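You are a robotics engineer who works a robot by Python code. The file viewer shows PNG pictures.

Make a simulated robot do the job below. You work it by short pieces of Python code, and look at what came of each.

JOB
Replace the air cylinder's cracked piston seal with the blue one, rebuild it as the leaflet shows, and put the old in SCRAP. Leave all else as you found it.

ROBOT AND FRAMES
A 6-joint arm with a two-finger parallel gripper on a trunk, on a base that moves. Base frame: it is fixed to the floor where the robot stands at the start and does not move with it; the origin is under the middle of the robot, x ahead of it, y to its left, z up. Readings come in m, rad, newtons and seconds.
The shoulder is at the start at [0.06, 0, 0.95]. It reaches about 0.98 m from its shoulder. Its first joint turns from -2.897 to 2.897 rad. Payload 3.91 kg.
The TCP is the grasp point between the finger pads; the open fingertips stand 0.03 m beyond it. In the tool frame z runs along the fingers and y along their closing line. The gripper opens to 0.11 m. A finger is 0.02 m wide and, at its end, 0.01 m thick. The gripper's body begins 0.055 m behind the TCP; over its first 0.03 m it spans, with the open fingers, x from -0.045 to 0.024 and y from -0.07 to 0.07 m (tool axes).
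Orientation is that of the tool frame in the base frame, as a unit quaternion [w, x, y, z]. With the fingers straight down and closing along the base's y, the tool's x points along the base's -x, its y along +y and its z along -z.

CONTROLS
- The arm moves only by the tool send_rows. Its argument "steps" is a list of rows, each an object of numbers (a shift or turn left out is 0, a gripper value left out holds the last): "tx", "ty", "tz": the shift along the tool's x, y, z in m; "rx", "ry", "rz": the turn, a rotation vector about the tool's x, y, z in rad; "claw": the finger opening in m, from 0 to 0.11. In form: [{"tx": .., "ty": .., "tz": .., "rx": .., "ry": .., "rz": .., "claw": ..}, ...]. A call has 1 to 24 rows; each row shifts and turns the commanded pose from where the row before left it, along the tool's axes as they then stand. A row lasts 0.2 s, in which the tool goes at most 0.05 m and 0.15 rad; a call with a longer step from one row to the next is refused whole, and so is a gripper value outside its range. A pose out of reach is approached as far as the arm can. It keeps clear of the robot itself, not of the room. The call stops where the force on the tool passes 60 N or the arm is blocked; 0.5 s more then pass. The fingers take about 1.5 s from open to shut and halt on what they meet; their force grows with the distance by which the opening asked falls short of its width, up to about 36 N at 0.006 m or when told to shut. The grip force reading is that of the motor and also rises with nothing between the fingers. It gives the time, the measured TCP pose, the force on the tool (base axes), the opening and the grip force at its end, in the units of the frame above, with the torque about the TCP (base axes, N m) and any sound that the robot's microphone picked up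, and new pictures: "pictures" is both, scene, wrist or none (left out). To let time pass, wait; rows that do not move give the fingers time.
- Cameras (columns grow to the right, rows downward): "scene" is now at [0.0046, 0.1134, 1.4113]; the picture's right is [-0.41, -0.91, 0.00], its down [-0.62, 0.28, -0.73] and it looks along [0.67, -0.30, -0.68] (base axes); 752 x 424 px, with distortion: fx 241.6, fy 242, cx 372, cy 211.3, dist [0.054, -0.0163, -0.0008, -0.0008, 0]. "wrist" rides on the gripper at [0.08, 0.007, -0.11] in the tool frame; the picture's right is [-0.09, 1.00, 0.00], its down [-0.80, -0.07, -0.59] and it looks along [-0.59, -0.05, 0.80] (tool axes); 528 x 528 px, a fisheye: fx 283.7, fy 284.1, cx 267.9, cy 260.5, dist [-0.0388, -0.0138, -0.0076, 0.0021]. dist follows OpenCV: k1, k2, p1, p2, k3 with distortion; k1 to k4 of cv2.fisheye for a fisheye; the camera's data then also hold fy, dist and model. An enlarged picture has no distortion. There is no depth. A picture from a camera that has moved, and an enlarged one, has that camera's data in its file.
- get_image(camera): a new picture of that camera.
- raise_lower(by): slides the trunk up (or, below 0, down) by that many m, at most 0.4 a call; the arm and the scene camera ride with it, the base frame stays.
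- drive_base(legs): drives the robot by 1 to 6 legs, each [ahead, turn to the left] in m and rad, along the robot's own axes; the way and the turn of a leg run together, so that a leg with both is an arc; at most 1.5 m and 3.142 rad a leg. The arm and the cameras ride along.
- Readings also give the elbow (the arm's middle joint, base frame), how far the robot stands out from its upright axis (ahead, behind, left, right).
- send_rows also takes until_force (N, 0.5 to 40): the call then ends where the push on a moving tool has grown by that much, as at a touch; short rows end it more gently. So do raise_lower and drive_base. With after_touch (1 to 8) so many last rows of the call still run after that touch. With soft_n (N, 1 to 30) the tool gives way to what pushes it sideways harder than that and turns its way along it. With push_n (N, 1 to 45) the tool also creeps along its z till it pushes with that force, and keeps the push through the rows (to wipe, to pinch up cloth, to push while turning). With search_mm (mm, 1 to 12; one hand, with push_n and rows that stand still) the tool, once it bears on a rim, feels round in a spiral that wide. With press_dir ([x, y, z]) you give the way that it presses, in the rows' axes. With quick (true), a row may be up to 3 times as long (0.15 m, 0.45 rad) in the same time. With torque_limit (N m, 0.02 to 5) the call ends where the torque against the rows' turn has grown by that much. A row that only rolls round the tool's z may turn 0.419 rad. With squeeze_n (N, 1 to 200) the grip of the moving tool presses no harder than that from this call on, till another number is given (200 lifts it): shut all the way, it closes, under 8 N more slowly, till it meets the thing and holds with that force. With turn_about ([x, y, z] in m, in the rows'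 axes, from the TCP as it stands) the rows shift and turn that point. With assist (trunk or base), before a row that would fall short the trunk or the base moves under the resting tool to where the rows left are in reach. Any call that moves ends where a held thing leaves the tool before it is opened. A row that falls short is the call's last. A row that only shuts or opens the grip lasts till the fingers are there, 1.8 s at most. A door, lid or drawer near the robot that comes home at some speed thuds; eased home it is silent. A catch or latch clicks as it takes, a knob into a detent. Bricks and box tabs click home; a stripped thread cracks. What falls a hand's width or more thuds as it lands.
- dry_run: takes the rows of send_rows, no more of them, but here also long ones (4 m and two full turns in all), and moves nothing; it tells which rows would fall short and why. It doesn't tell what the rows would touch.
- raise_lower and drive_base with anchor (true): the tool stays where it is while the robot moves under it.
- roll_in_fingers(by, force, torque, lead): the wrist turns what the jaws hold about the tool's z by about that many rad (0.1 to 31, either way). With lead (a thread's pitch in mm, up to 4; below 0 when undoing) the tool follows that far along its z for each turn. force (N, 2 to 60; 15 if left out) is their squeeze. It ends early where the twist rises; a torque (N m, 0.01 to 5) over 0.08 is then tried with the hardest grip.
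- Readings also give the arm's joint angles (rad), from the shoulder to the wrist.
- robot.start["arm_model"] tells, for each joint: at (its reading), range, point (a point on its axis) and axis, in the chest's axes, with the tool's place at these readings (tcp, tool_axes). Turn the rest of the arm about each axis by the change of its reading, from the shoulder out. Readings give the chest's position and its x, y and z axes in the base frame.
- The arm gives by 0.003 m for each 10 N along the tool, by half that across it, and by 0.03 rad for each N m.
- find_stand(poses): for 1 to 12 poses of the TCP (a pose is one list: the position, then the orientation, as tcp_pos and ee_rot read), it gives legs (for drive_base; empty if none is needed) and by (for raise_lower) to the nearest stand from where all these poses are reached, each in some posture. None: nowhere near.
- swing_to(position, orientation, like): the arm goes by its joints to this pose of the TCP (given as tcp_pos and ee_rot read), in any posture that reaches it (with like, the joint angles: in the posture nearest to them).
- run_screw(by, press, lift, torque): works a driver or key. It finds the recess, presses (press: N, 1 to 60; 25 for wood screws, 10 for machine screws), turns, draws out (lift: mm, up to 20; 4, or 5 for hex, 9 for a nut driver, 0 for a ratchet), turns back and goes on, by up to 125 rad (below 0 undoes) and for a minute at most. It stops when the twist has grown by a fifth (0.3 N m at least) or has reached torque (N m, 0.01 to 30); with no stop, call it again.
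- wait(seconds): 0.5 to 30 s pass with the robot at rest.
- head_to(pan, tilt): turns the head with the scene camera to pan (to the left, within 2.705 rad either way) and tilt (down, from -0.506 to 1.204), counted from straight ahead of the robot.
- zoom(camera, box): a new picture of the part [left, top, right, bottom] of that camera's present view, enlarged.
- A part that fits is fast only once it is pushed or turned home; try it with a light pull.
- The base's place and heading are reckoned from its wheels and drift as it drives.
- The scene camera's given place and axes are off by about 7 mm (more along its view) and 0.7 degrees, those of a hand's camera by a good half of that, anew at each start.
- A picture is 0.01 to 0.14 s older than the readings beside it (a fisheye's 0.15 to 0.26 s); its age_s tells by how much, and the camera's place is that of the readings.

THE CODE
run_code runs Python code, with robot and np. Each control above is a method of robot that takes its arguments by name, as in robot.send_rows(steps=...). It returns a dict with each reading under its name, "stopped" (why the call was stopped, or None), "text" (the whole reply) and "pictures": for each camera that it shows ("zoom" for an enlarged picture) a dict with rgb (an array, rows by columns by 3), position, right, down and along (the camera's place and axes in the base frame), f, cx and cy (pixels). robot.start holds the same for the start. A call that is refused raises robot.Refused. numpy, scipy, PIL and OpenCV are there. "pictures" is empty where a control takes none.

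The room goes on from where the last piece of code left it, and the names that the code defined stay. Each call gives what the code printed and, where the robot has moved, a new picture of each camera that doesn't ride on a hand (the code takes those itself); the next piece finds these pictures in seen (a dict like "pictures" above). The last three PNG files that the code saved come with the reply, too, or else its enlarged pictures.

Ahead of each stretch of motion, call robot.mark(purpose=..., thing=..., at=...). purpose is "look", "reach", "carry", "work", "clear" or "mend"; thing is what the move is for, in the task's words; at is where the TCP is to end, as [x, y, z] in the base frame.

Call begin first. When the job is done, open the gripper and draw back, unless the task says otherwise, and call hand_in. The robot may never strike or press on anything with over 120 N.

Request:
begin()

```text
The code runs in /workdir/runs/start0.
time: 0.0
tcp_pos: [0.4178, -0.0064, 1.0184]
ee_rot: [0.0, -0.001, 1.0, 0.0]
ft_force: [-0.2, 0.1, -0.6]
moment: [0.01, 0.04, -0.02]
width: 0.1101
finger_force: 0.1
joint angles: [0.019, -0.072, 0.0, 2.1, 0.0, 1.115, -0.019]
elbow: [0.0693, -0.0009, 1.3529]
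trunk travel left (down, up): [-0.375, 0.235]
robot x, y, heading: [-0.0016, -0.0016, 0.002]
stands out: [0.463, 0.26, 0.263, 0.263]
chest position: [-0.0004, -0.0002, 0.95]
chest axes: [[1.0, 0.0, 0.0], [0.0, 1.0, 0.0], [0.0, 0.0, 1.0]]
head pan, tilt: [-0.424, 0.749]
at 0 s; pictures: scene
```

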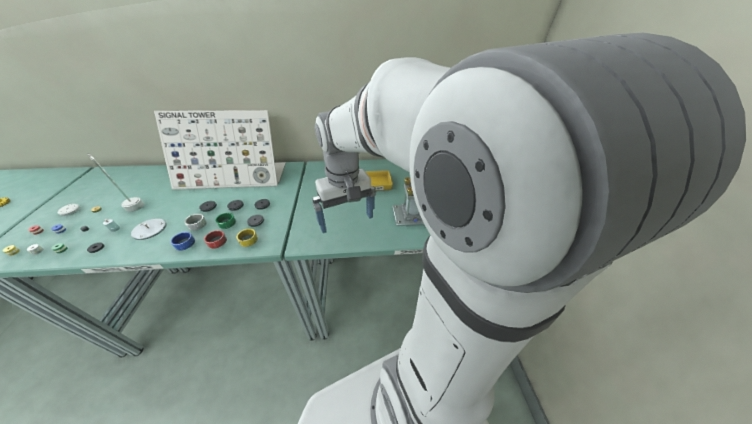

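```python
from PIL import Image
import cv2, json
def save(p,name,scale=1):
    im=Image.fromarray(np.asarray(p['rgb']).astype(np.uint8))
    if scale!=1: im=im.resize((int(im.width*scale),int(im.height*scale)),Image.LANCZOS)
    im.save(name)
print({k:v for k,v in robot.start.items() if k not in ('pictures','text')})
w=robot.get_image(camera='wrist')
print(w['text'])
print({k:v for k,v in w['pictures']['wrist'].items() if k!='rgb'})
save(w['pictures']['wrist'],'w0.png',1.5)
z=robot.zoom(camera='scene',box=[290,130,450,270])
save(z['pictures']['zoom'],'z0.png')
print({k:v for k,v in z['pictures']['zoom'].items() if k!='rgb'}, z['pictures']['zoom']['rgb'].shape)
```

```text
{'stopped': None, 'time': 0.0, 'tcp_pos': [0.4178, -0.0064, 1.0184], 'ee_rot': [0.0, -0.001, 1.0, 0.0], 'ft_force': [-0.2, 0.1, -0.6], 'moment': [0.01, 0.04, -0.02], 'width': 0.1101, 'finger_force': 0.1, 'joint angles': [0.019, -0.072, 0.0, 2.1, 0.0, 1.115, -0.019], 'elbow': [0.0693, -0.0009, 1.3529], 'trunk travel left (down, up)': [-0.375, 0.235], 'robot x, y, heading': [-0.0016, -0.0016, 0.002], 'stands out': [0.463, 0.26, 0.263, 0.263], 'chest position': [-0.0004, -0.0002, 0.95], 'chest axes': [[1.0, 0.0, 0.0], [0.0, 1.0, 0.0], [0.0, 0.0, 1.0]], 'head pan, tilt': [-0.424, 0.749], 'arm_model': {'at': [0.0185, -0.07208, 0.0, 2.09911, 0.0, 1.11474, -0.01868], 'range': [[-2.86234, 2.86234], [-1.46608, 2.05949], [0.0, 0.0], [0.03491, 2.56563], [-2.86234, 2.86234], [-2.00713, 2.00713], [-3.00197, 3.00197]], 'point': [[0.06, 0.0, -0.1598], [0.06, 0.0, 0.0002], [0.0513, 0.0001, 0.1198], [0.0688, -0.0002, 0.4018], [0.1917, -0.0025, 0.3836], [0.4176, -0.0067, 0.2728], [0.4176, -0.0067, 0.2028]], 'axis': [[0.0, 0.0, -1.0], [0.0186, 0.9998, 0.0], [0.0, 0.0, 0.0], [0.0186, 0.9998, 0.0], [0.8976, -0.0167, -0.4404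], [0.0186, 0.9998, 0.0], [0.0, 0.0, -1.0]], 'slides': [False, False, False, False, False, False, False], 'tcp': [0.4176, -0.0067, 0.0678], 'tool_axes': [[-1.0, -0.0001, 0.0], [-0.0001, 1.0, 0.0], [0.0, 0.0, -1.0]]}}
taken
{'position': array([ 3.3760e-01, -4.0000e-04,  1.1282e+00]), 'right': array([0.0879, 0.9961, 0.0018]), 'down': array([ 0.8004, -0.0718,  0.5951]), 'along': array([ 0.5929, -0.0509, -0.8037]), 'f': 283.7, 'cx': 267.9, 'cy': 260.5, 'fy': 284.1, 'dist': array([-0.0388, -0.0138, -0.0076,  0.0021]), 'model': 'fisheye', 'age_s': 0.209}
{'position': array([0.0046, 0.1134, 1.4113]), 'right': array([-0.4117, -0.9113,  0.    ]), 'down': array([-0.6201,  0.2801, -0.7328]), 'along': array([ 0.6678, -0.3017, -0.6805]), 'f': 730.4, 'cx': 381.6, 'cy': 243.8, 'age_s': 0.041} (421, 752, 3)
at 0 s; pictures: w0.png, z0.png
```

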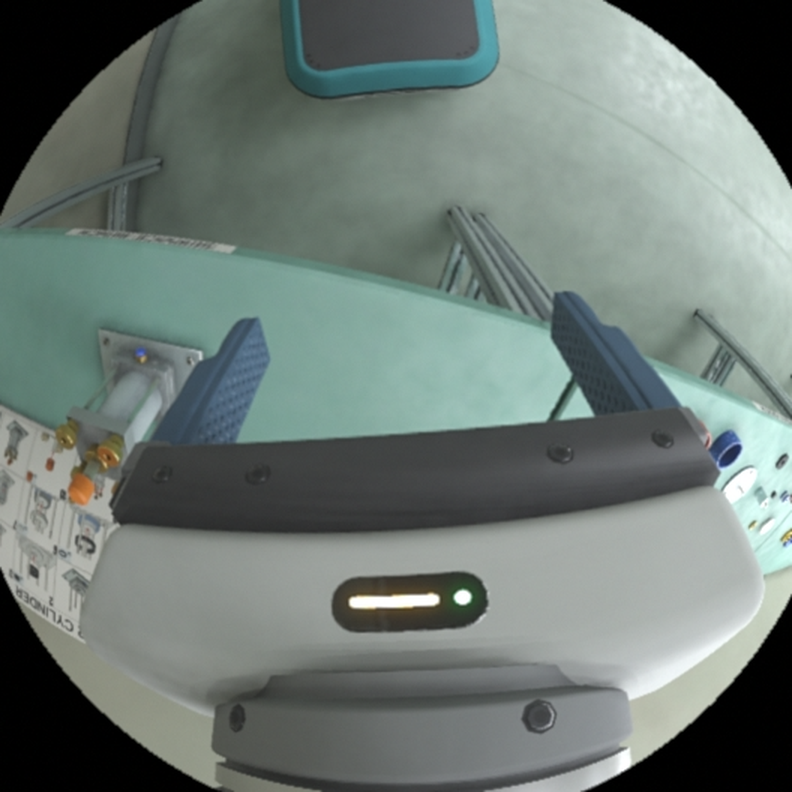

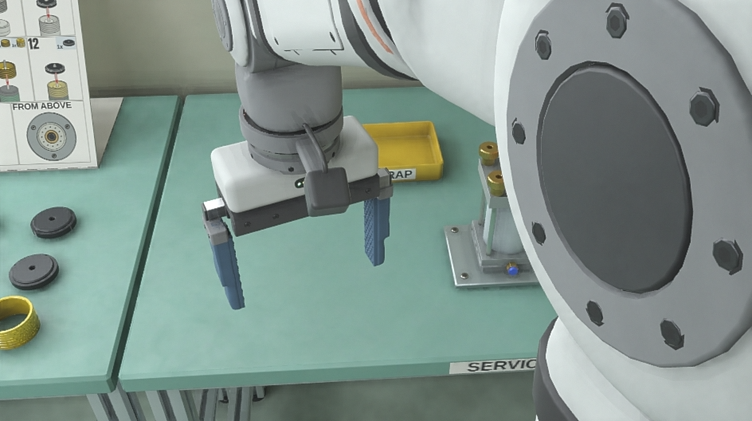

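```python
from scipy.spatial.transform import Rotation as Rot
def ray(p,u,v):
    f=p['f']; fy=p.get('fy',f)
    K=np.array([[f,0,p['cx']],[0,fy,p['cy']],[0,0,1.]])
    pt=np.array([[[u,v]]],float)
    if p.get('model')=='fisheye':
        xd=(u-p['cx'])/f; yd=(v-p['cy'])/fy
        td=np.hypot(xd,yd); k=np.array(p['dist']); th=td
        for i in range(30):
            t2=th*th
            fv=th*(1+k[0]*t2+k[1]*t2**2+k[2]*t2**3+k[3]*t2**4)-td
            df=1+3*k[0]*t2+5*k[1]*t2**2+7*k[2]*t2**3+9*k[3]*t2**4
            th-=fv/df
        d=np.array([xd/max(td,1e-9)*np.sin(th),yd/max(td,1e-9)*np.sin(th),np.cos(th)])
    elif p.get('dist') is not None:
        x=cv2.undistortPointsIter(pt,K,np.array(p['dist'],float),None,None,(3,50,1e-9))[0,0]; d=np.array([x[0],x[1],1])
    else:
        d=np.array([(u-p['cx'])/f,(v-p['cy'])/fy,1])
    D=d[0]*np.array(p['right'])+d[1]*np.array(p['down'])+d[2]*np.array(p['along'])
    return np.array(p['position'],float),D/np.linalg.norm(D)
def proj(p,X):
    X=np.atleast_2d(np.array(X,float))-np.array(p['position'])
    c=np.stack([X@np.array(p['right']),X@np.array(p['down']),X@np.array(p['along'])],1)
    f=p['f']; fy=p.get('fy',f)
    if p.get('model')=='fisheye':
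        r=np.hypot(c[:,0],c[:,1]); th=np.arctan2(r,c[:,2]); k=p['dist']; t2=th*th
        td=th*(1+k[0]*t2+k[1]*t2**2+k[2]*t2**3+k[3]*t2**4)
        x=c[:,0]/np.maximum(r,1e-9)*td; y=c[:,1]/np.maximum(r,1e-9)*td
    else:
        x=c[:,0]/c[:,2]; y=c[:,1]/c[:,2]
        if p.get('dist') is not None:
            k1,k2,p1,p2,k3=p['dist']; r2=x*x+y*y; g=1+k1*r2+k2*r2**2+k3*r2**3
            x,y=x*g+2*p1*x*y+p2*(r2+2*x*x), y*g+p1*(r2+2*y*y)+2*p2*x*y
    return np.stack([x*f+p['cx'],y*fy+p['cy']],1)
def onz(p,u,v,z):
    o,d=ray(p,u,v); return o+d*(z-o[2])/d[2]
def tri(*rs):
    A=np.zeros((3,3));b=np.zeros(3)
    for o,d in rs:
        M=np.eye(3)-np.outer(d,d);A+=M;b+=M@o
    X=np.linalg.solve(A,b)
    return X,[float(np.linalg.norm(np.cross(X-o,d))) for o,d in rs]
np.set_printoptions(precision=4,suppress=True)
W0=w['pictures']['wrist']; Z0=z['pictures']['zoom']; S0=robot.start['pictures']['scene']
print({k:v for k,v in S0.items() if k!='rgb'})
# blue port
print(tri(ray(Z0,512,270),ray(W0,140/1.5,355/1.5)))
# plate corner front-left
print(tri(ray(Z0,456,285),ray(W0,202/1.5,350/1.5)))
# label left end
print(tri(ray(Z0,450,364),ray(W0,235/1.5,248/1.5)))
zz=robot.zoom(camera='wrist',box=[0,200,160,440]); save(zz['pictures']['zoom'],'z1.png')
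```

```text
{'position': array([0.0046, 0.1134, 1.4113]), 'right': array([-0.4117, -0.9113,  0.    ]), 'down': array([-0.6201,  0.2801, -0.7328]), 'along': array([ 0.6678, -0.3017, -0.6805]), 'f': 241.6, 'cx': 372.0, 'cy': 211.3, 'fy': 242.0, 'dist': array([ 0.054 , -0.0163, -0.0008, -0.0008,  0.    ]), 'model': 'radial', 'age_s': 0.041}
(array([ 0.5026, -0.283 ,  0.8029]), [0.005357986808918872, 0.005357986808918726])
(array([ 0.5198, -0.2182,  0.7845]), [0.002562604994249868, 0.002562604994249843])
(array([ 0.4266, -0.16  ,  0.7703]), [0.0005374615292656846, 0.000537461529265606])
at 0 s; pictures: z1.png
```

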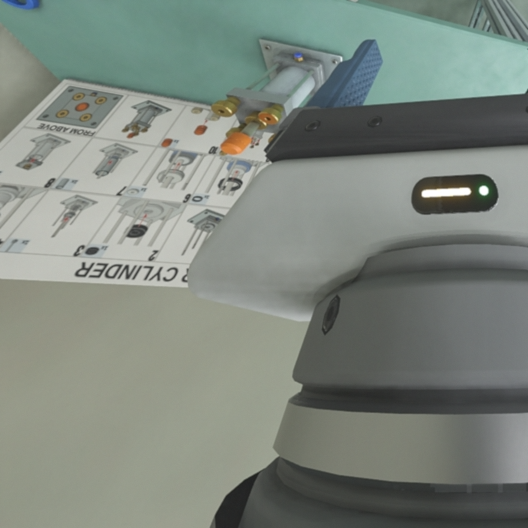

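```python
zt=0.778
for uv in [(120,378),(450,362),(535,358),(187,95),(420,87),(442,180),(432,122),(456,285),(445,227)]:
    print(uv,onz(Z0,*uv,zt))
for uv in [(0,229),(65,230),(235,247),(400,282),(545,322)]:
    print(uv,onz(W0,uv[0]/1.5,uv[1]/1.5,zt))
for uv in [(100,330),(202,350)]:
    print(uv,onz(W0,uv[0]/1.5,uv[1]/1.5,zt+0.005))
Z1=zz['pictures']['zoom']
for uv in [(15,5),(60,78),(200,105),(0,45)]:
    print(uv,onz(Z1,*uv,zt))
for uv in [(0,271),(281,259),(545,423),(520,370)]:
    print(uv,onz(S0,*uv,zt),onz(S0,*uv,0))
print(robot.start['text'])
```

```text
(120, 378) [0.5495 0.1726 0.778 ]
(450, 362) [ 0.4238 -0.1574  0.778 ]
(535, 358) [ 0.3904 -0.2445  0.778 ]
(187, 95) [ 1.0821 -0.0249  0.778 ]
(420, 87) [ 0.9479 -0.3826  0.778 ]
(442, 180) [ 0.7113 -0.2991  0.778 ]
(432, 122) [ 0.8472 -0.3531  0.778 ]
(456, 285) [ 0.523  -0.2189  0.778 ]
(445, 227) [ 0.6214 -0.2561  0.778 ]
(0, 229) [ 0.2933 -0.5131  0.778 ]
(65, 230) [ 0.3491 -0.3653  0.778 ]
(235, 247) [ 0.4238 -0.1569  0.778 ]
(400, 282) [ 0.4775 -0.0137  0.778 ]
(545, 322) [0.5265 0.1216 0.778 ]
(100, 330) [ 0.477  -0.3541  0.783 ]
(202, 350) [ 0.5222 -0.222   0.783 ]
(15, 5) [ 0.3841 -0.723   0.778 ]
(60, 78) [ 0.5252 -0.8269  0.778 ]
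(200, 105) [ 0.6229 -0.6001  0.778 ]
(0, 45) [ 0.4468 -0.8469  0.778 ]
(0, 271) [0.8397 0.9361 0.778 ] [ 1.8656  1.9468 -0.    ]
(281, 259) [0.5429 0.1849 0.778 ] [1.2043 0.2727 0.    ]
(545, 423) [-0.0633 -0.2254  0.778 ] [-0.1467 -0.6416  0.    ]
(520, 370) [ 0.0197 -0.254   0.778 ] [ 0.0382 -0.7054 -0.    ]
time: 0.0
tcp_pos: [0.4178, -0.0064, 1.0184]
ee_rot: [0.0, -0.001, 1.0, 0.0]
ft_force: [-0.2, 0.1, -0.6]
moment: [0.01, 0.04, -0.02]
width: 0.1101
finger_force: 0.1
joint angles: [0.019, -0.072, 0.0, 2.1, 0.0, 1.115, -0.019]
elbow: [0.0693, -0.0009, 1.3529]
trunk travel left (down, up): [-0.375, 0.235]
robot x, y, heading: [-0.0016, -0.0016, 0.002]
stands out: [0.463, 0.26, 0.263, 0.263]
chest position: [-0.0004, -0.0002, 0.95]
chest axes: [[1.0, 0.0, 0.0], [0.0, 1.0, 0.0], [0.0, 0.0, 1.0]]
head pan, tilt: [-0.424, 0.749]
at 0 s; pictures: none, as the robot has not moved
```

```python
def zoom(cam,box,name,rot=0,scale=1):
    r=robot.zoom(camera=cam,box=[int(round(b)) for b in box]); p=r['pictures']['zoom']
    im=Image.fromarray(np.asarray(p['rgb']).astype(np.uint8))
    if scale!=1: im=im.resize((int(im.width*scale),int(im.height*scale)),Image.LANCZOS)
    if rot: im=im.rotate(rot,expand=True)
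    im.save(name); return p
Za=zoom('wrist',[0,260,90,350],'a.png',180,1.6)
Zb=zoom('wrist',[0,330,90,420],'b.png',180,1.6)
Zc=zoom('wrist',[30,215,150,345],'c.png',0,1.6)
```

```text
at 0 s; pictures: a.png, b.png, c.png
```

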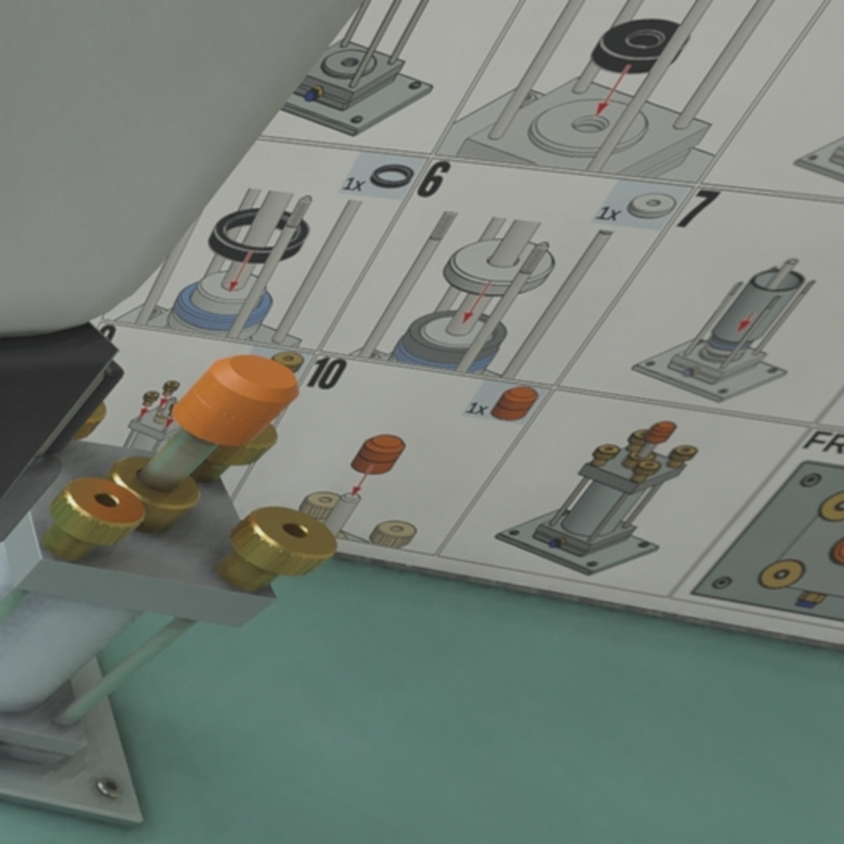

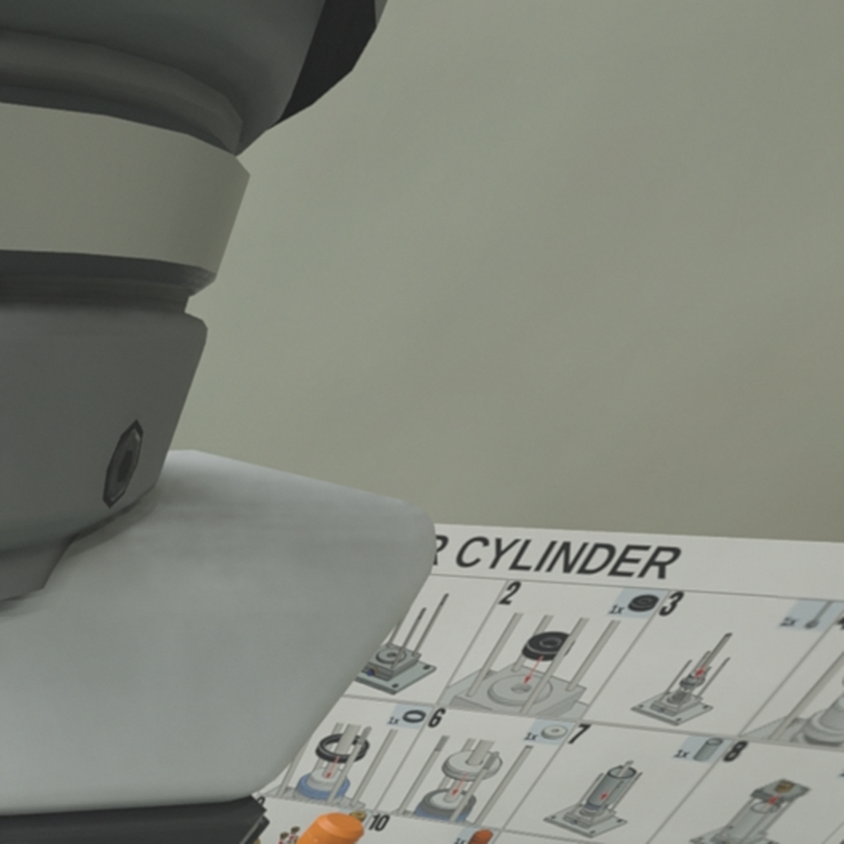

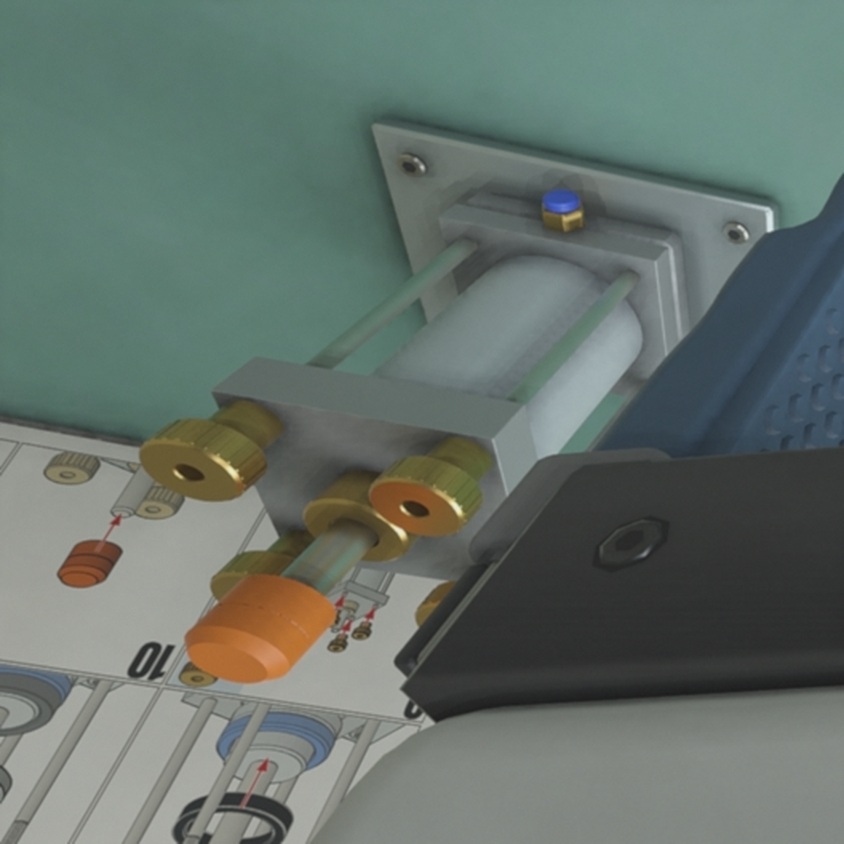

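```python
Zs=zoom('scene',[375,165,435,235],'a.png',0,1.5)
print(Zs['rgb'].shape)
Zd=zoom('wrist',[0,220,60,300],'b.png',180,1.6)
c0=np.array([0.548,-0.304])
o,d=ray(Zc,232/1.6,655/1.6)
t=((c0-o[:2])@d[:2])/(d[:2]@d[:2]); print('cap top',o+t*d)
```

```text
(421, 752, 3)
cap top [ 0.5473 -0.3045  0.9643]
at 0 s; pictures: a.png, b.png
```

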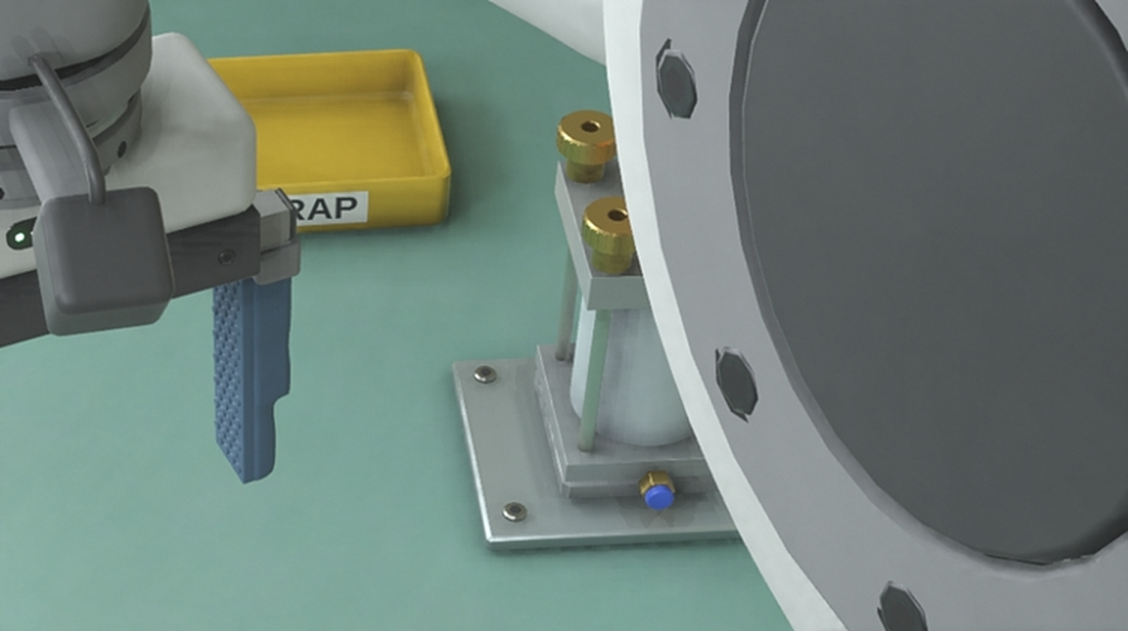

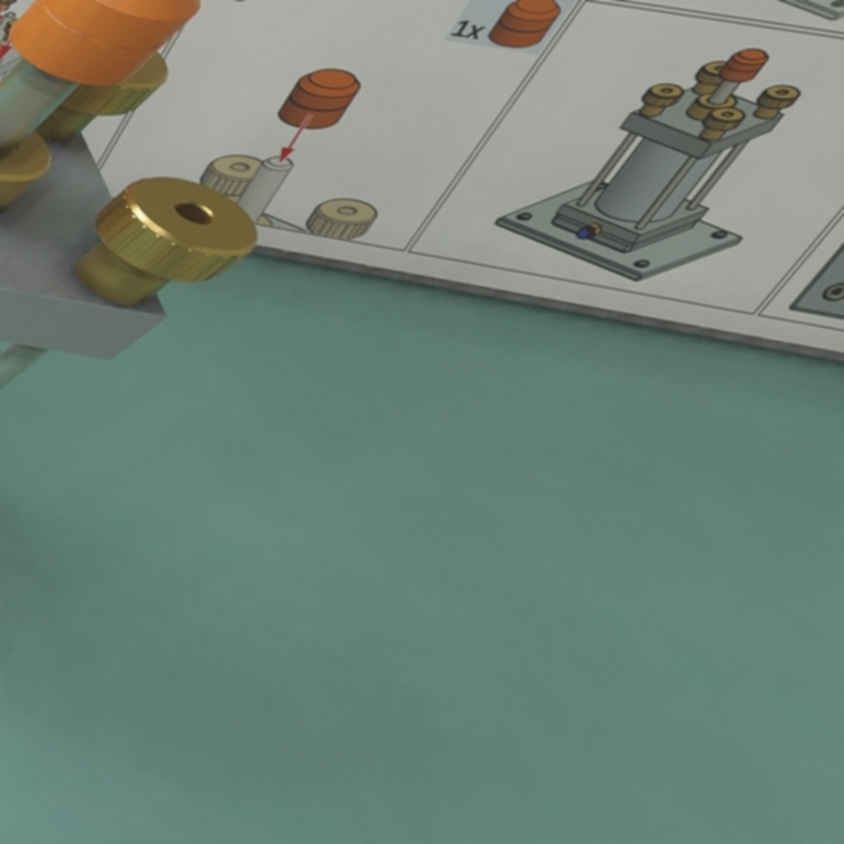

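```python
A0=np.array([0.9367,-0.35,0]);B0=np.array([0.35,0.9367,0])
def ab0(X): return np.array([X@A0,X@B0,X[2]])
for n,uv in [('left leg',(455,210)),('right leg',(160,162)),('wall',(135,190)),('wall',(170,30))]:
    print(n,ab0(onz(W0,uv[0]/1.5,uv[1]/1.5,0)))
for n,uv in [('base',(310,95)),('base',(480,85)),('base',(282,30)),('base',(498,40))]:
    print(n,onz(W0,uv[0]/1.5,uv[1]/1.5,0.15),onz(W0,uv[0]/1.5,uv[1]/1.5,0.3))
print(ab0(onz(S0,325,338,0)))
```

```text
left leg [0.5071 0.3194 0.    ]
right leg [ 0.5166 -0.5474  0.    ]
wall [ 0.6097 -0.6331  0.    ]
wall [ 0.065  -0.6349  0.    ]
base [ 0.2354 -0.1926  0.15  ] [ 0.2511 -0.1631  0.3   ]
base [0.2461 0.1812 0.15  ] [0.2601 0.1534 0.3   ]
base [ 0.0392 -0.2407  0.15  ] [ 0.085  -0.2038  0.3   ]
base [0.1218 0.2331 0.15  ] [0.1549 0.1973 0.3   ]
[0.4889 0.3286 0.    ]
at 0 s; pictures: none, as the robot has not moved
```

```python
def brief(r):
    print('t',r.get('time'),'stop',r.get('stopped'),'tcp',r.get('tcp_pos'),'q',r.get('ee_rot'),'F',r.get('ft_force'),'M',r.get('moment'),'w',r.get('width'),'ff',r.get('finger_force'))
robot.mark(purpose='reach',thing='air cylinder',at=[0.318,-0.495,1.018])
r=robot.drive_base(legs=[[0,-1.0],[0.17,0]])
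print(r['text'])
r=robot.head_to(pan=0.35,tilt=0.8)
print(r['text'])
S1=r['pictures']['scene']
W1=robot.get_image(camera='wrist')['pictures']['wrist']; save(W1,'w.png',1.5)
```

```text
time: 4.7
tcp_pos: [0.3043, -0.5014, 1.0164]
ee_rot: [0.002, 0.486, 0.874, 0.0]
ft_force: [0.1, 0.3, 0.6]
moment: [0.02, -0.01, -0.02]
width: 0.1101
finger_force: 0.0
joint angles: [0.017, -0.073, 0.0, 2.1, 0.0, 1.114, -0.017]
elbow: [0.1256, -0.2002, 1.3523]
trunk travel left (down, up): [-0.375, 0.235]
robot x, y, heading: [0.0906, -0.14, -1.014]
stands out: [0.462, 0.26, 0.263, 0.263]
chest position: [0.0896, -0.1419, 0.9482]
chest axes: [[0.5276, -0.8495, 0.0002], [0.8495, 0.5276, -0.0001], [0.0, 0.0002, 1.0]]
head pan, tilt: [-0.424, 0.749]
time: 6.2
tcp_pos: [0.3045, -0.5016, 1.0163]
ee_rot: [0.002, 0.486, 0.874, 0.0]
ft_force: [0.8, 0.6, -0.2]
moment: [0.01, -0.01, -0.01]
width: 0.1101
finger_force: 0.1
joint angles: [0.017, -0.073, 0.0, 2.1, 0.0, 1.114, -0.017]
elbow: [0.1256, -0.2002, 1.3523]
trunk travel left (down, up): [-0.375, 0.235]
robot x, y, heading: [0.0906, -0.14, -1.013]
stands out: [0.462, 0.26, 0.269, 0.263]
chest position: [0.0896, -0.1421, 0.9482]
chest axes: [[0.5279, -0.8493, 0.0], [0.8493, 0.5279, 0.0], [0.0, 0.0, 1.0]]
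head pan, tilt: [0.351, 0.799]
at 6 s; pictures: scene, w.png
```

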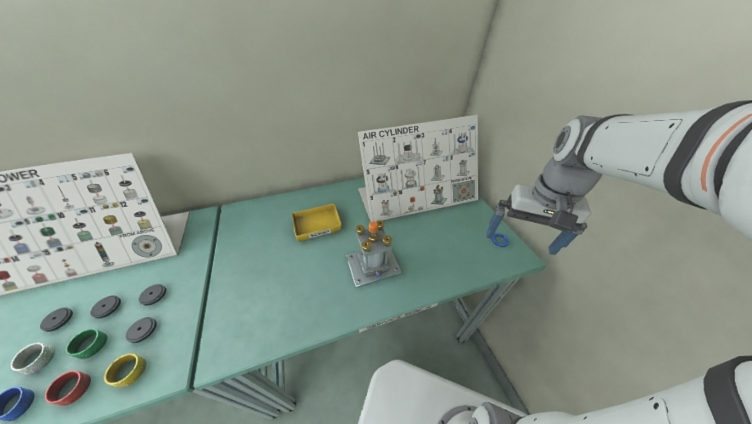

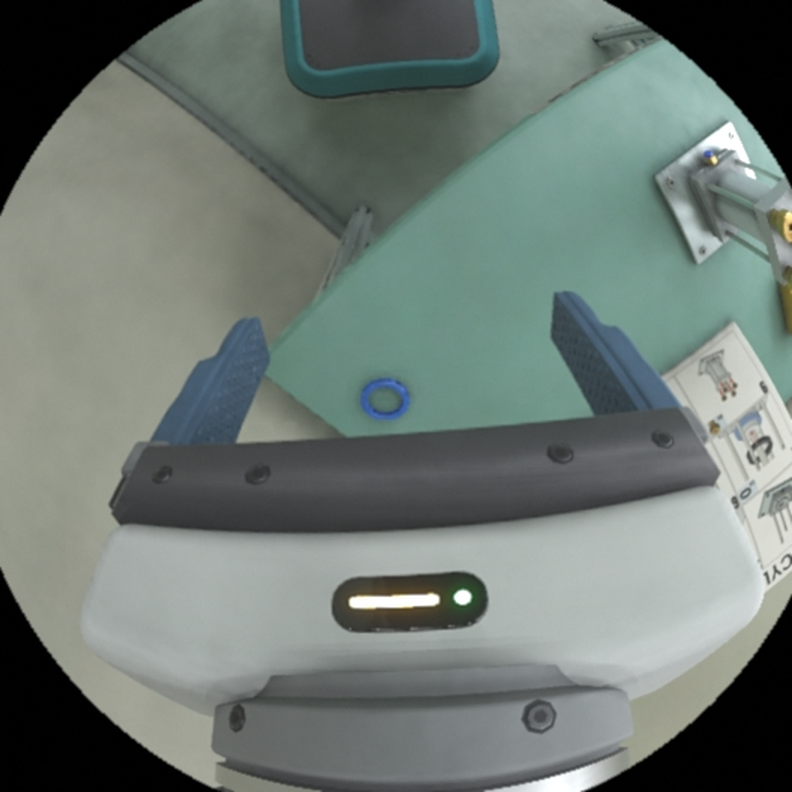

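```python
L1=zoom('scene',[355,110,485,225],'a.png',0,2)
L2=zoom('scene',[360,125,425,195],'b.png',0,2)
L3=zoom('scene',[415,118,485,188],'c.png',0,2)
```

```text
at 6 s; pictures: a.png, b.png, c.png
```

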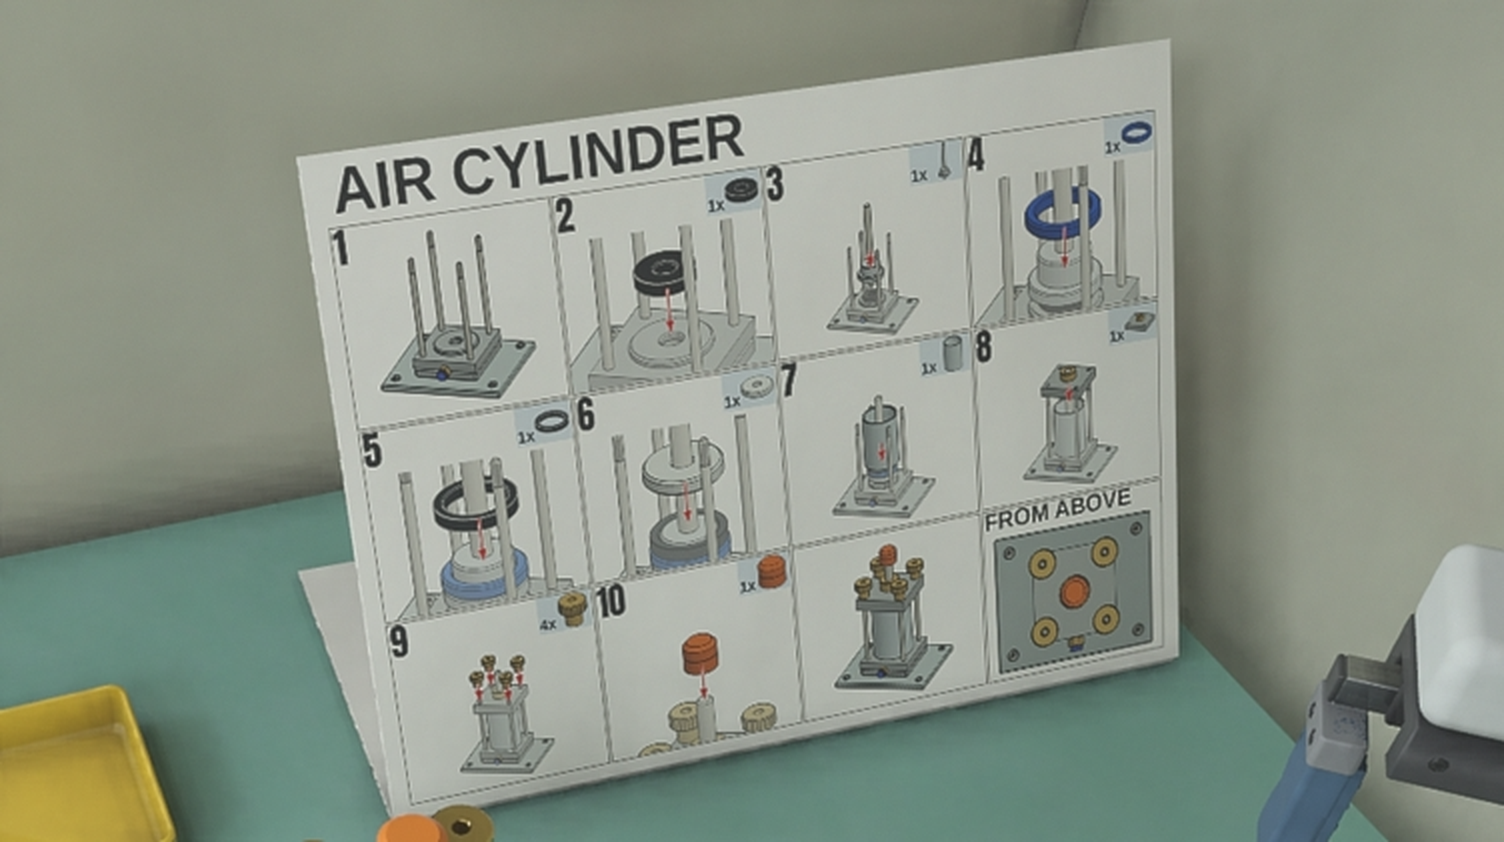

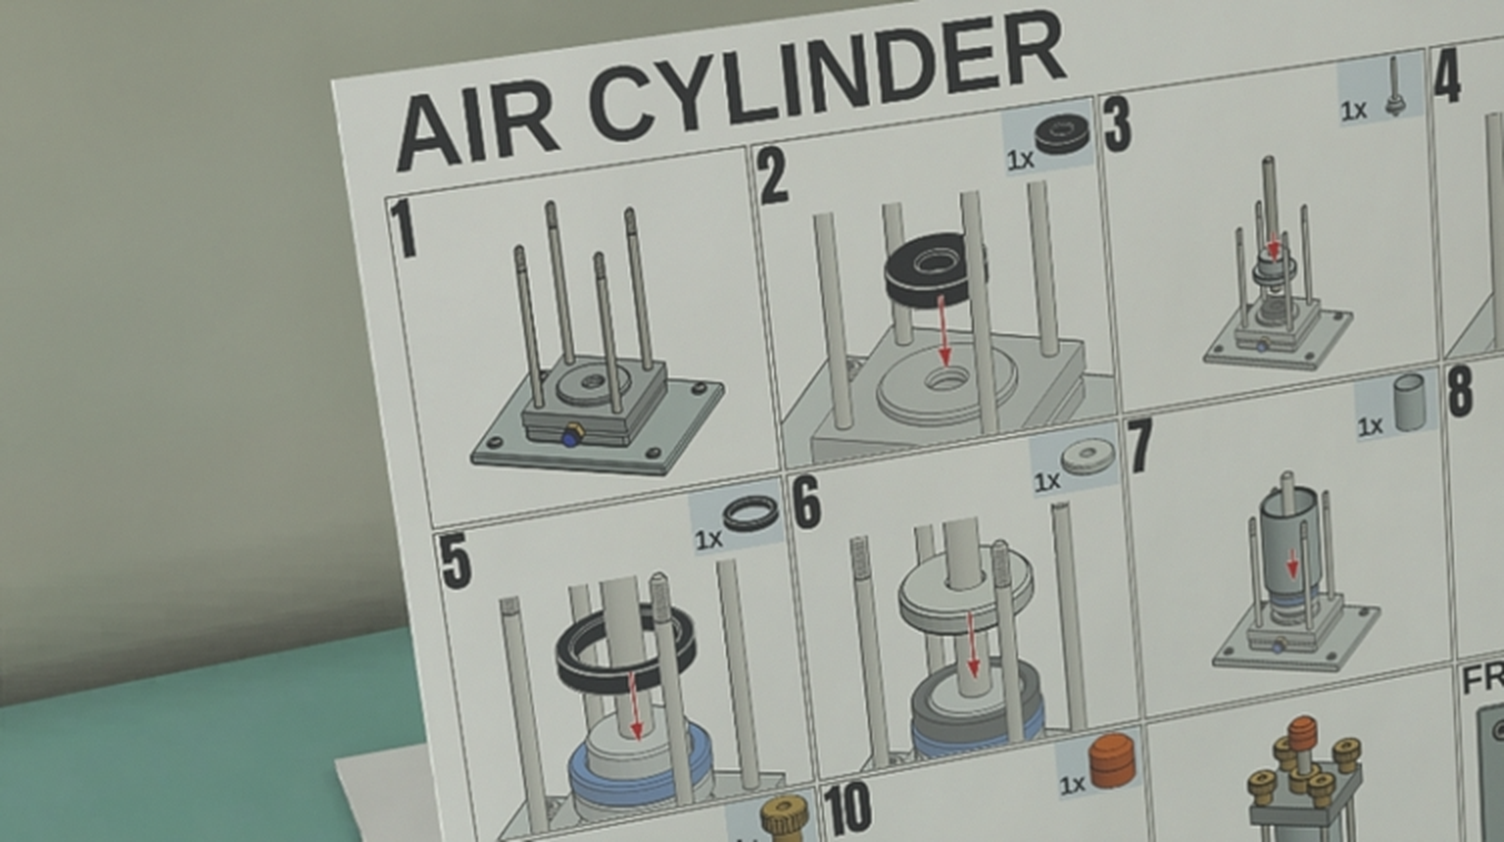

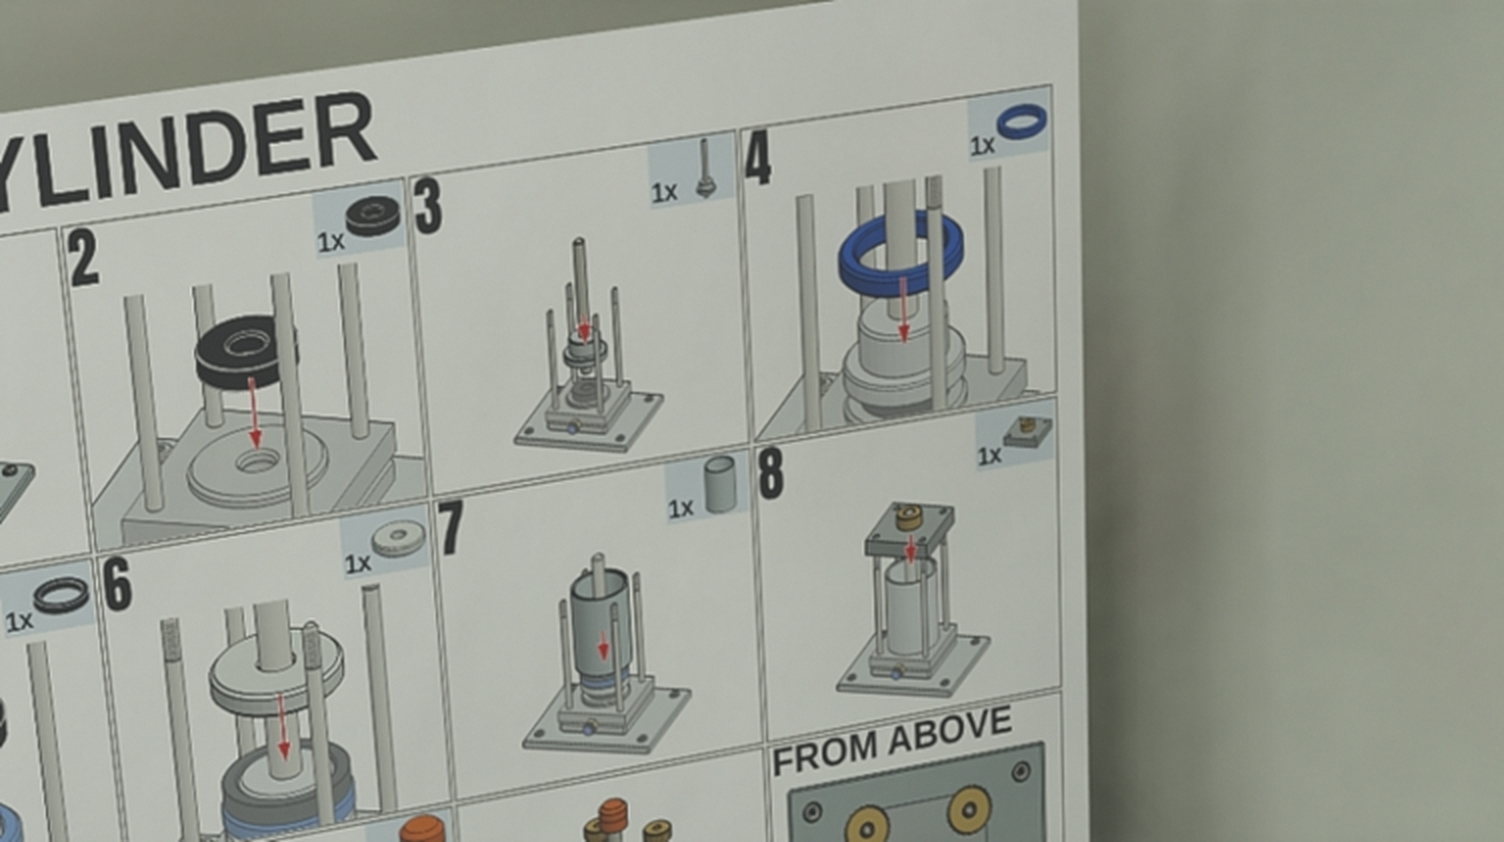

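```python
C1=zoom('scene',[338,218,412,290],'a.png',0,2)
C2=zoom('wrist',[432,75,528,195],'b.png',0,2)
C3=zoom('wrist',[227,236,287,296],'c.png',0,1.6)
for p in (C1,C2,C3): print({k:v for k,v in p.items() if k!='rgb'})
```

```text
{'position': array([ 0.2456, -0.0515,  1.4068]), 'right': array([-0.6158, -0.7879,  0.    ]), 'down': array([-0.565 ,  0.4416, -0.697 ]), 'along': array([ 0.5491, -0.4292, -0.7171]), 'f': 1420.0, 'cx': 358.2, 'cy': -39.4, 'age_s': 0.021}
{'position': array([ 0.269 , -0.4301,  1.129 ]), 'right': array([ 0.8924,  0.4513, -0.0003]), 'down': array([ 0.3625, -0.7164,  0.5961]), 'along': array([ 0.2687, -0.5321, -0.8029]), 'f': 282.1, 'cx': -77.1, 'cy': 604.7, 'age_s': 0.222}
{'position': array([ 0.269 , -0.4301,  1.129 ]), 'right': array([ 0.8924,  0.4513, -0.0003]), 'down': array([ 0.3625, -0.7164,  0.5961]), 'along': array([ 0.2687, -0.5321, -0.8029]), 'f': 1969.7, 'cx': 341.1, 'cy': 224.9, 'age_s': 0.222}
at 6 s; pictures: a.png, b.png, c.png
```

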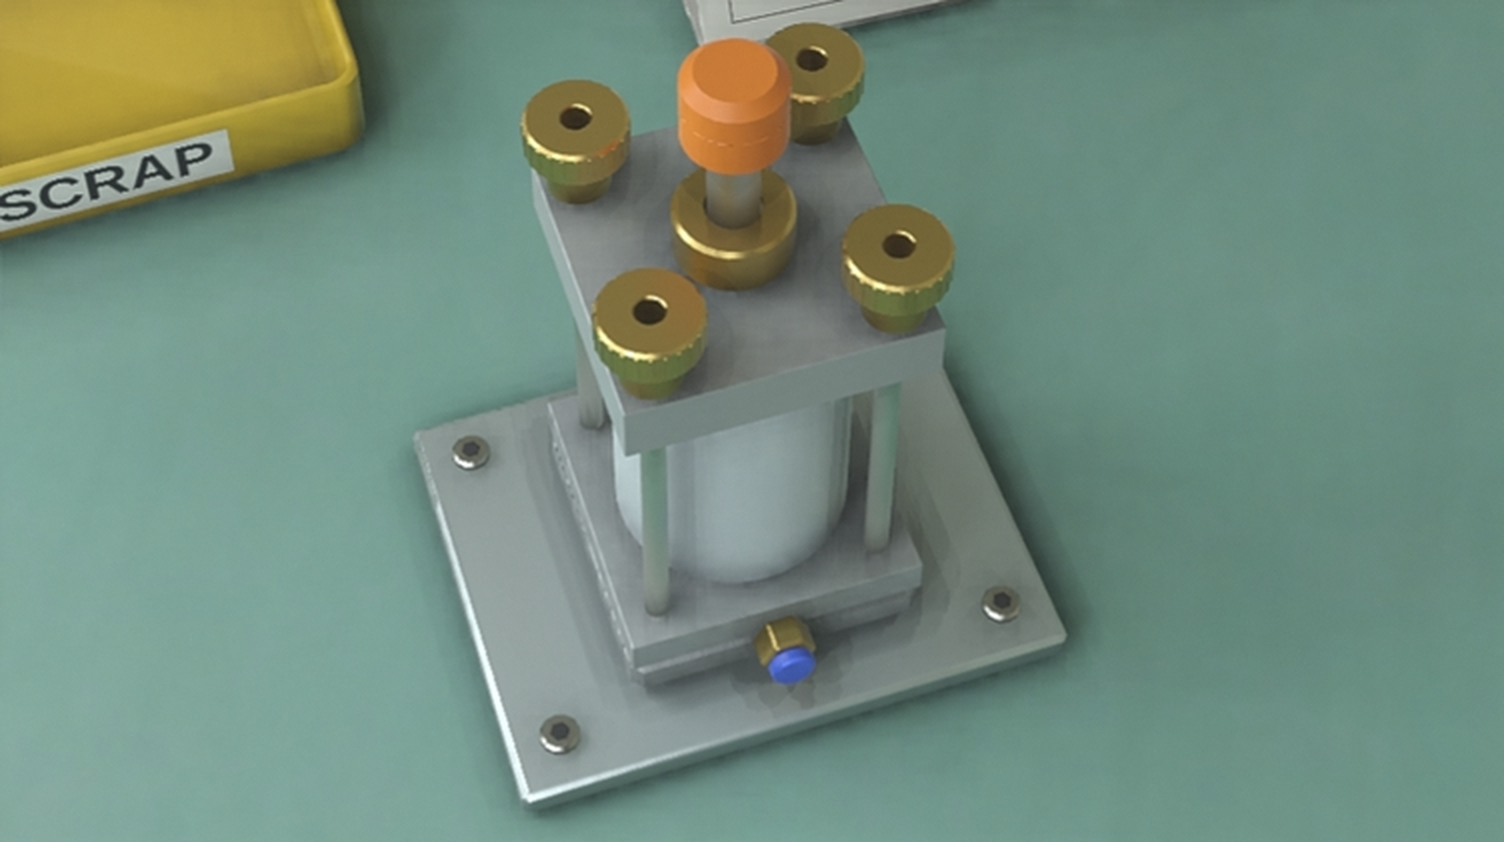

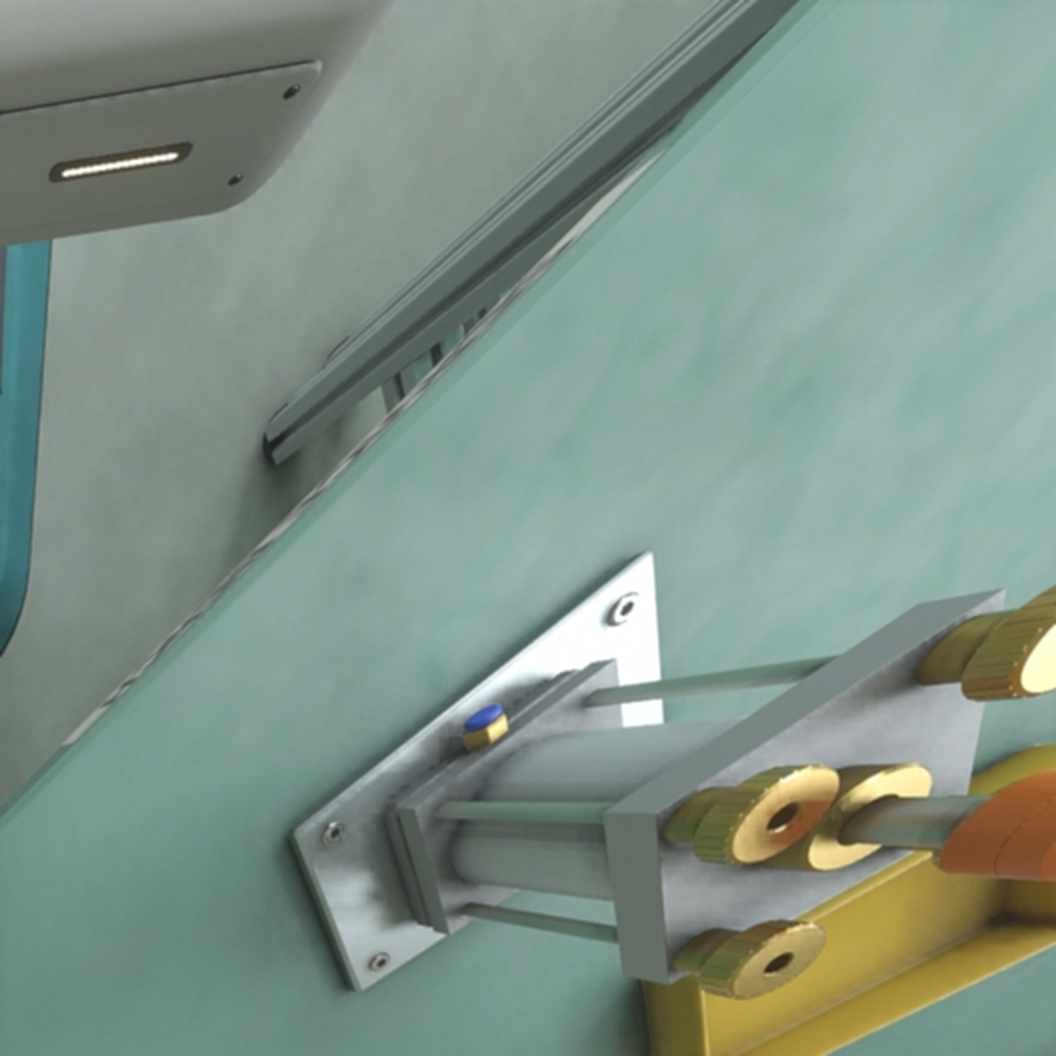

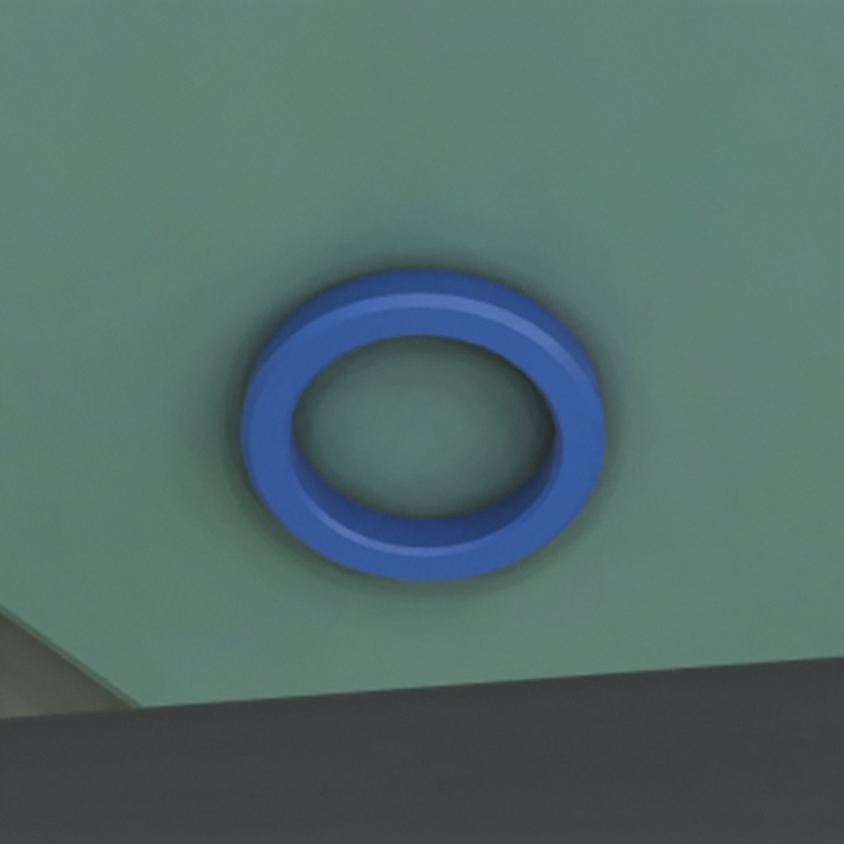

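```python
def R2(p,x,y,s=2): return ray(p,(x+0.5)/s-0.5,(y+0.5)/s-0.5)
def Z2(p,x,y,z,s=2): return onz(p,(x+0.5)/s-0.5,(y+0.5)/s-0.5,z)
pairs={'nutFR':((899,245),(786,818)),'nutBR':((811,59),(779,963)),'scrFL':((560,733),(626,607)),'scrFR':((1001,601),(334,832)),
'headFL':((623,416),(1005,591)),'headFR':((944,326),(659,813)),'plFR':((1066,635),(293,833)),'plFL':((527,797),(652,553))}
P={}
for k,(a,b) in pairs.items():
    P[k],e=tri(R2(C1,*a),R2(C2,*b)); print(k,P[k],e[0])
zn=(P['nutFR'][2]+P['nutBR'][2])/2
N={k:Z2(C1,*uv,zn) for k,uv in dict(FL=(650,311),FR=(899,245),BL=(575,117),BR=(811,59)).items()}
print(N); cc=np.mean(list(N.values()),0); print(cc)
for a,b in [('FL','FR'),('BL','BR'),('FL','BL'),('FR','BR')]:
    d=N[b]-N[a]; print(a,b,np.linalg.norm(d),np.arctan2(d[1],d[0]))
print('nut dia',np.linalg.norm(Z2(C1,843,245,zn)-Z2(C1,954,245,zn)))
o,d=R2(C1,735,70); t=((cc[:2]-o[:2])@d[:2])/(d[:2]@d[:2]); X=o+t*d; print('cap top',X, np.linalg.norm(Z2(C1,679,85,X[2]-.003)-Z2(C1,790,85,X[2]-.003)))
print('rod',np.linalg.norm(Z2(C1,707,190,.935)-Z2(C1,761,190,.935)))
print('barrel',np.linalg.norm(Z2(C1,614,480,.81)-Z2(C1,850,480,.81)))
print('seal',Z2(C3,423,441,0.784,1.6),np.linalg.norm(Z2(C3,242,438,0.783,1.6)-Z2(C3,604,432,0.783,1.6)),np.linalg.norm(Z2(C3,292,438,0.783,1.6)-Z2(C3,556,432,0.783,1.6)))
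```

```text
nutFR [ 0.5154 -0.3113  0.9274] 0.001742100516113244
nutBR [ 0.5674 -0.3299  0.9272] 0.001423960162655846
scrFL [ 0.5315 -0.2272  0.7881] 0.0010838506596102578
scrFR [ 0.4937 -0.334   0.7878] 0.0013254052471082165
headFL [ 0.5297 -0.2481  0.9041] 0.0015642132664859868
headFR [ 0.5047 -0.3162  0.9054] 0.0014397451898815255
plFR [ 0.4787 -0.3424  0.783 ] 0.0012874988341155039
plFL [ 0.5249 -0.2126  0.7848] 0.0014930608878119627
{'FL': array([ 0.5324, -0.2581,  0.9273]), 'FR': array([ 0.5137, -0.31  ,  0.9273]), 'BL': array([ 0.5847, -0.2768,  0.9273]), 'BR': array([ 0.5658, -0.3286,  0.9273])}
[ 0.5492 -0.2934  0.9273]
FL FR 0.05525254972127769 -1.9173241527694813
BL BR 0.05517650932464161 -1.9200774844462072
FL BL 0.055488130450768315 -0.3441538557416821
FR BR 0.055336445884803465 -0.34276941556227064
nut dia 0.023530184131626625
cap top [ 0.5491 -0.2935  0.9634] 0.02304505818114342
rod 0.011457772858275633
barrel 0.058063476146421183
seal [ 0.3755 -0.679   0.784 ] 0.0504272452842109 0.03678935083518595
at 6 s; pictures: none, as the robot has not moved
```

```python
F1=zoom('scene',[478,165,598,262],'a.png',0,2)
F2=zoom('wrist',[95,200,195,300],'b.png',0,1.6)
F3=zoom('wrist',[355,185,455,285],'c.png',0,1.6)
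R_=r
```

```text
at 6 s; pictures: a.png, b.png, c.png
```

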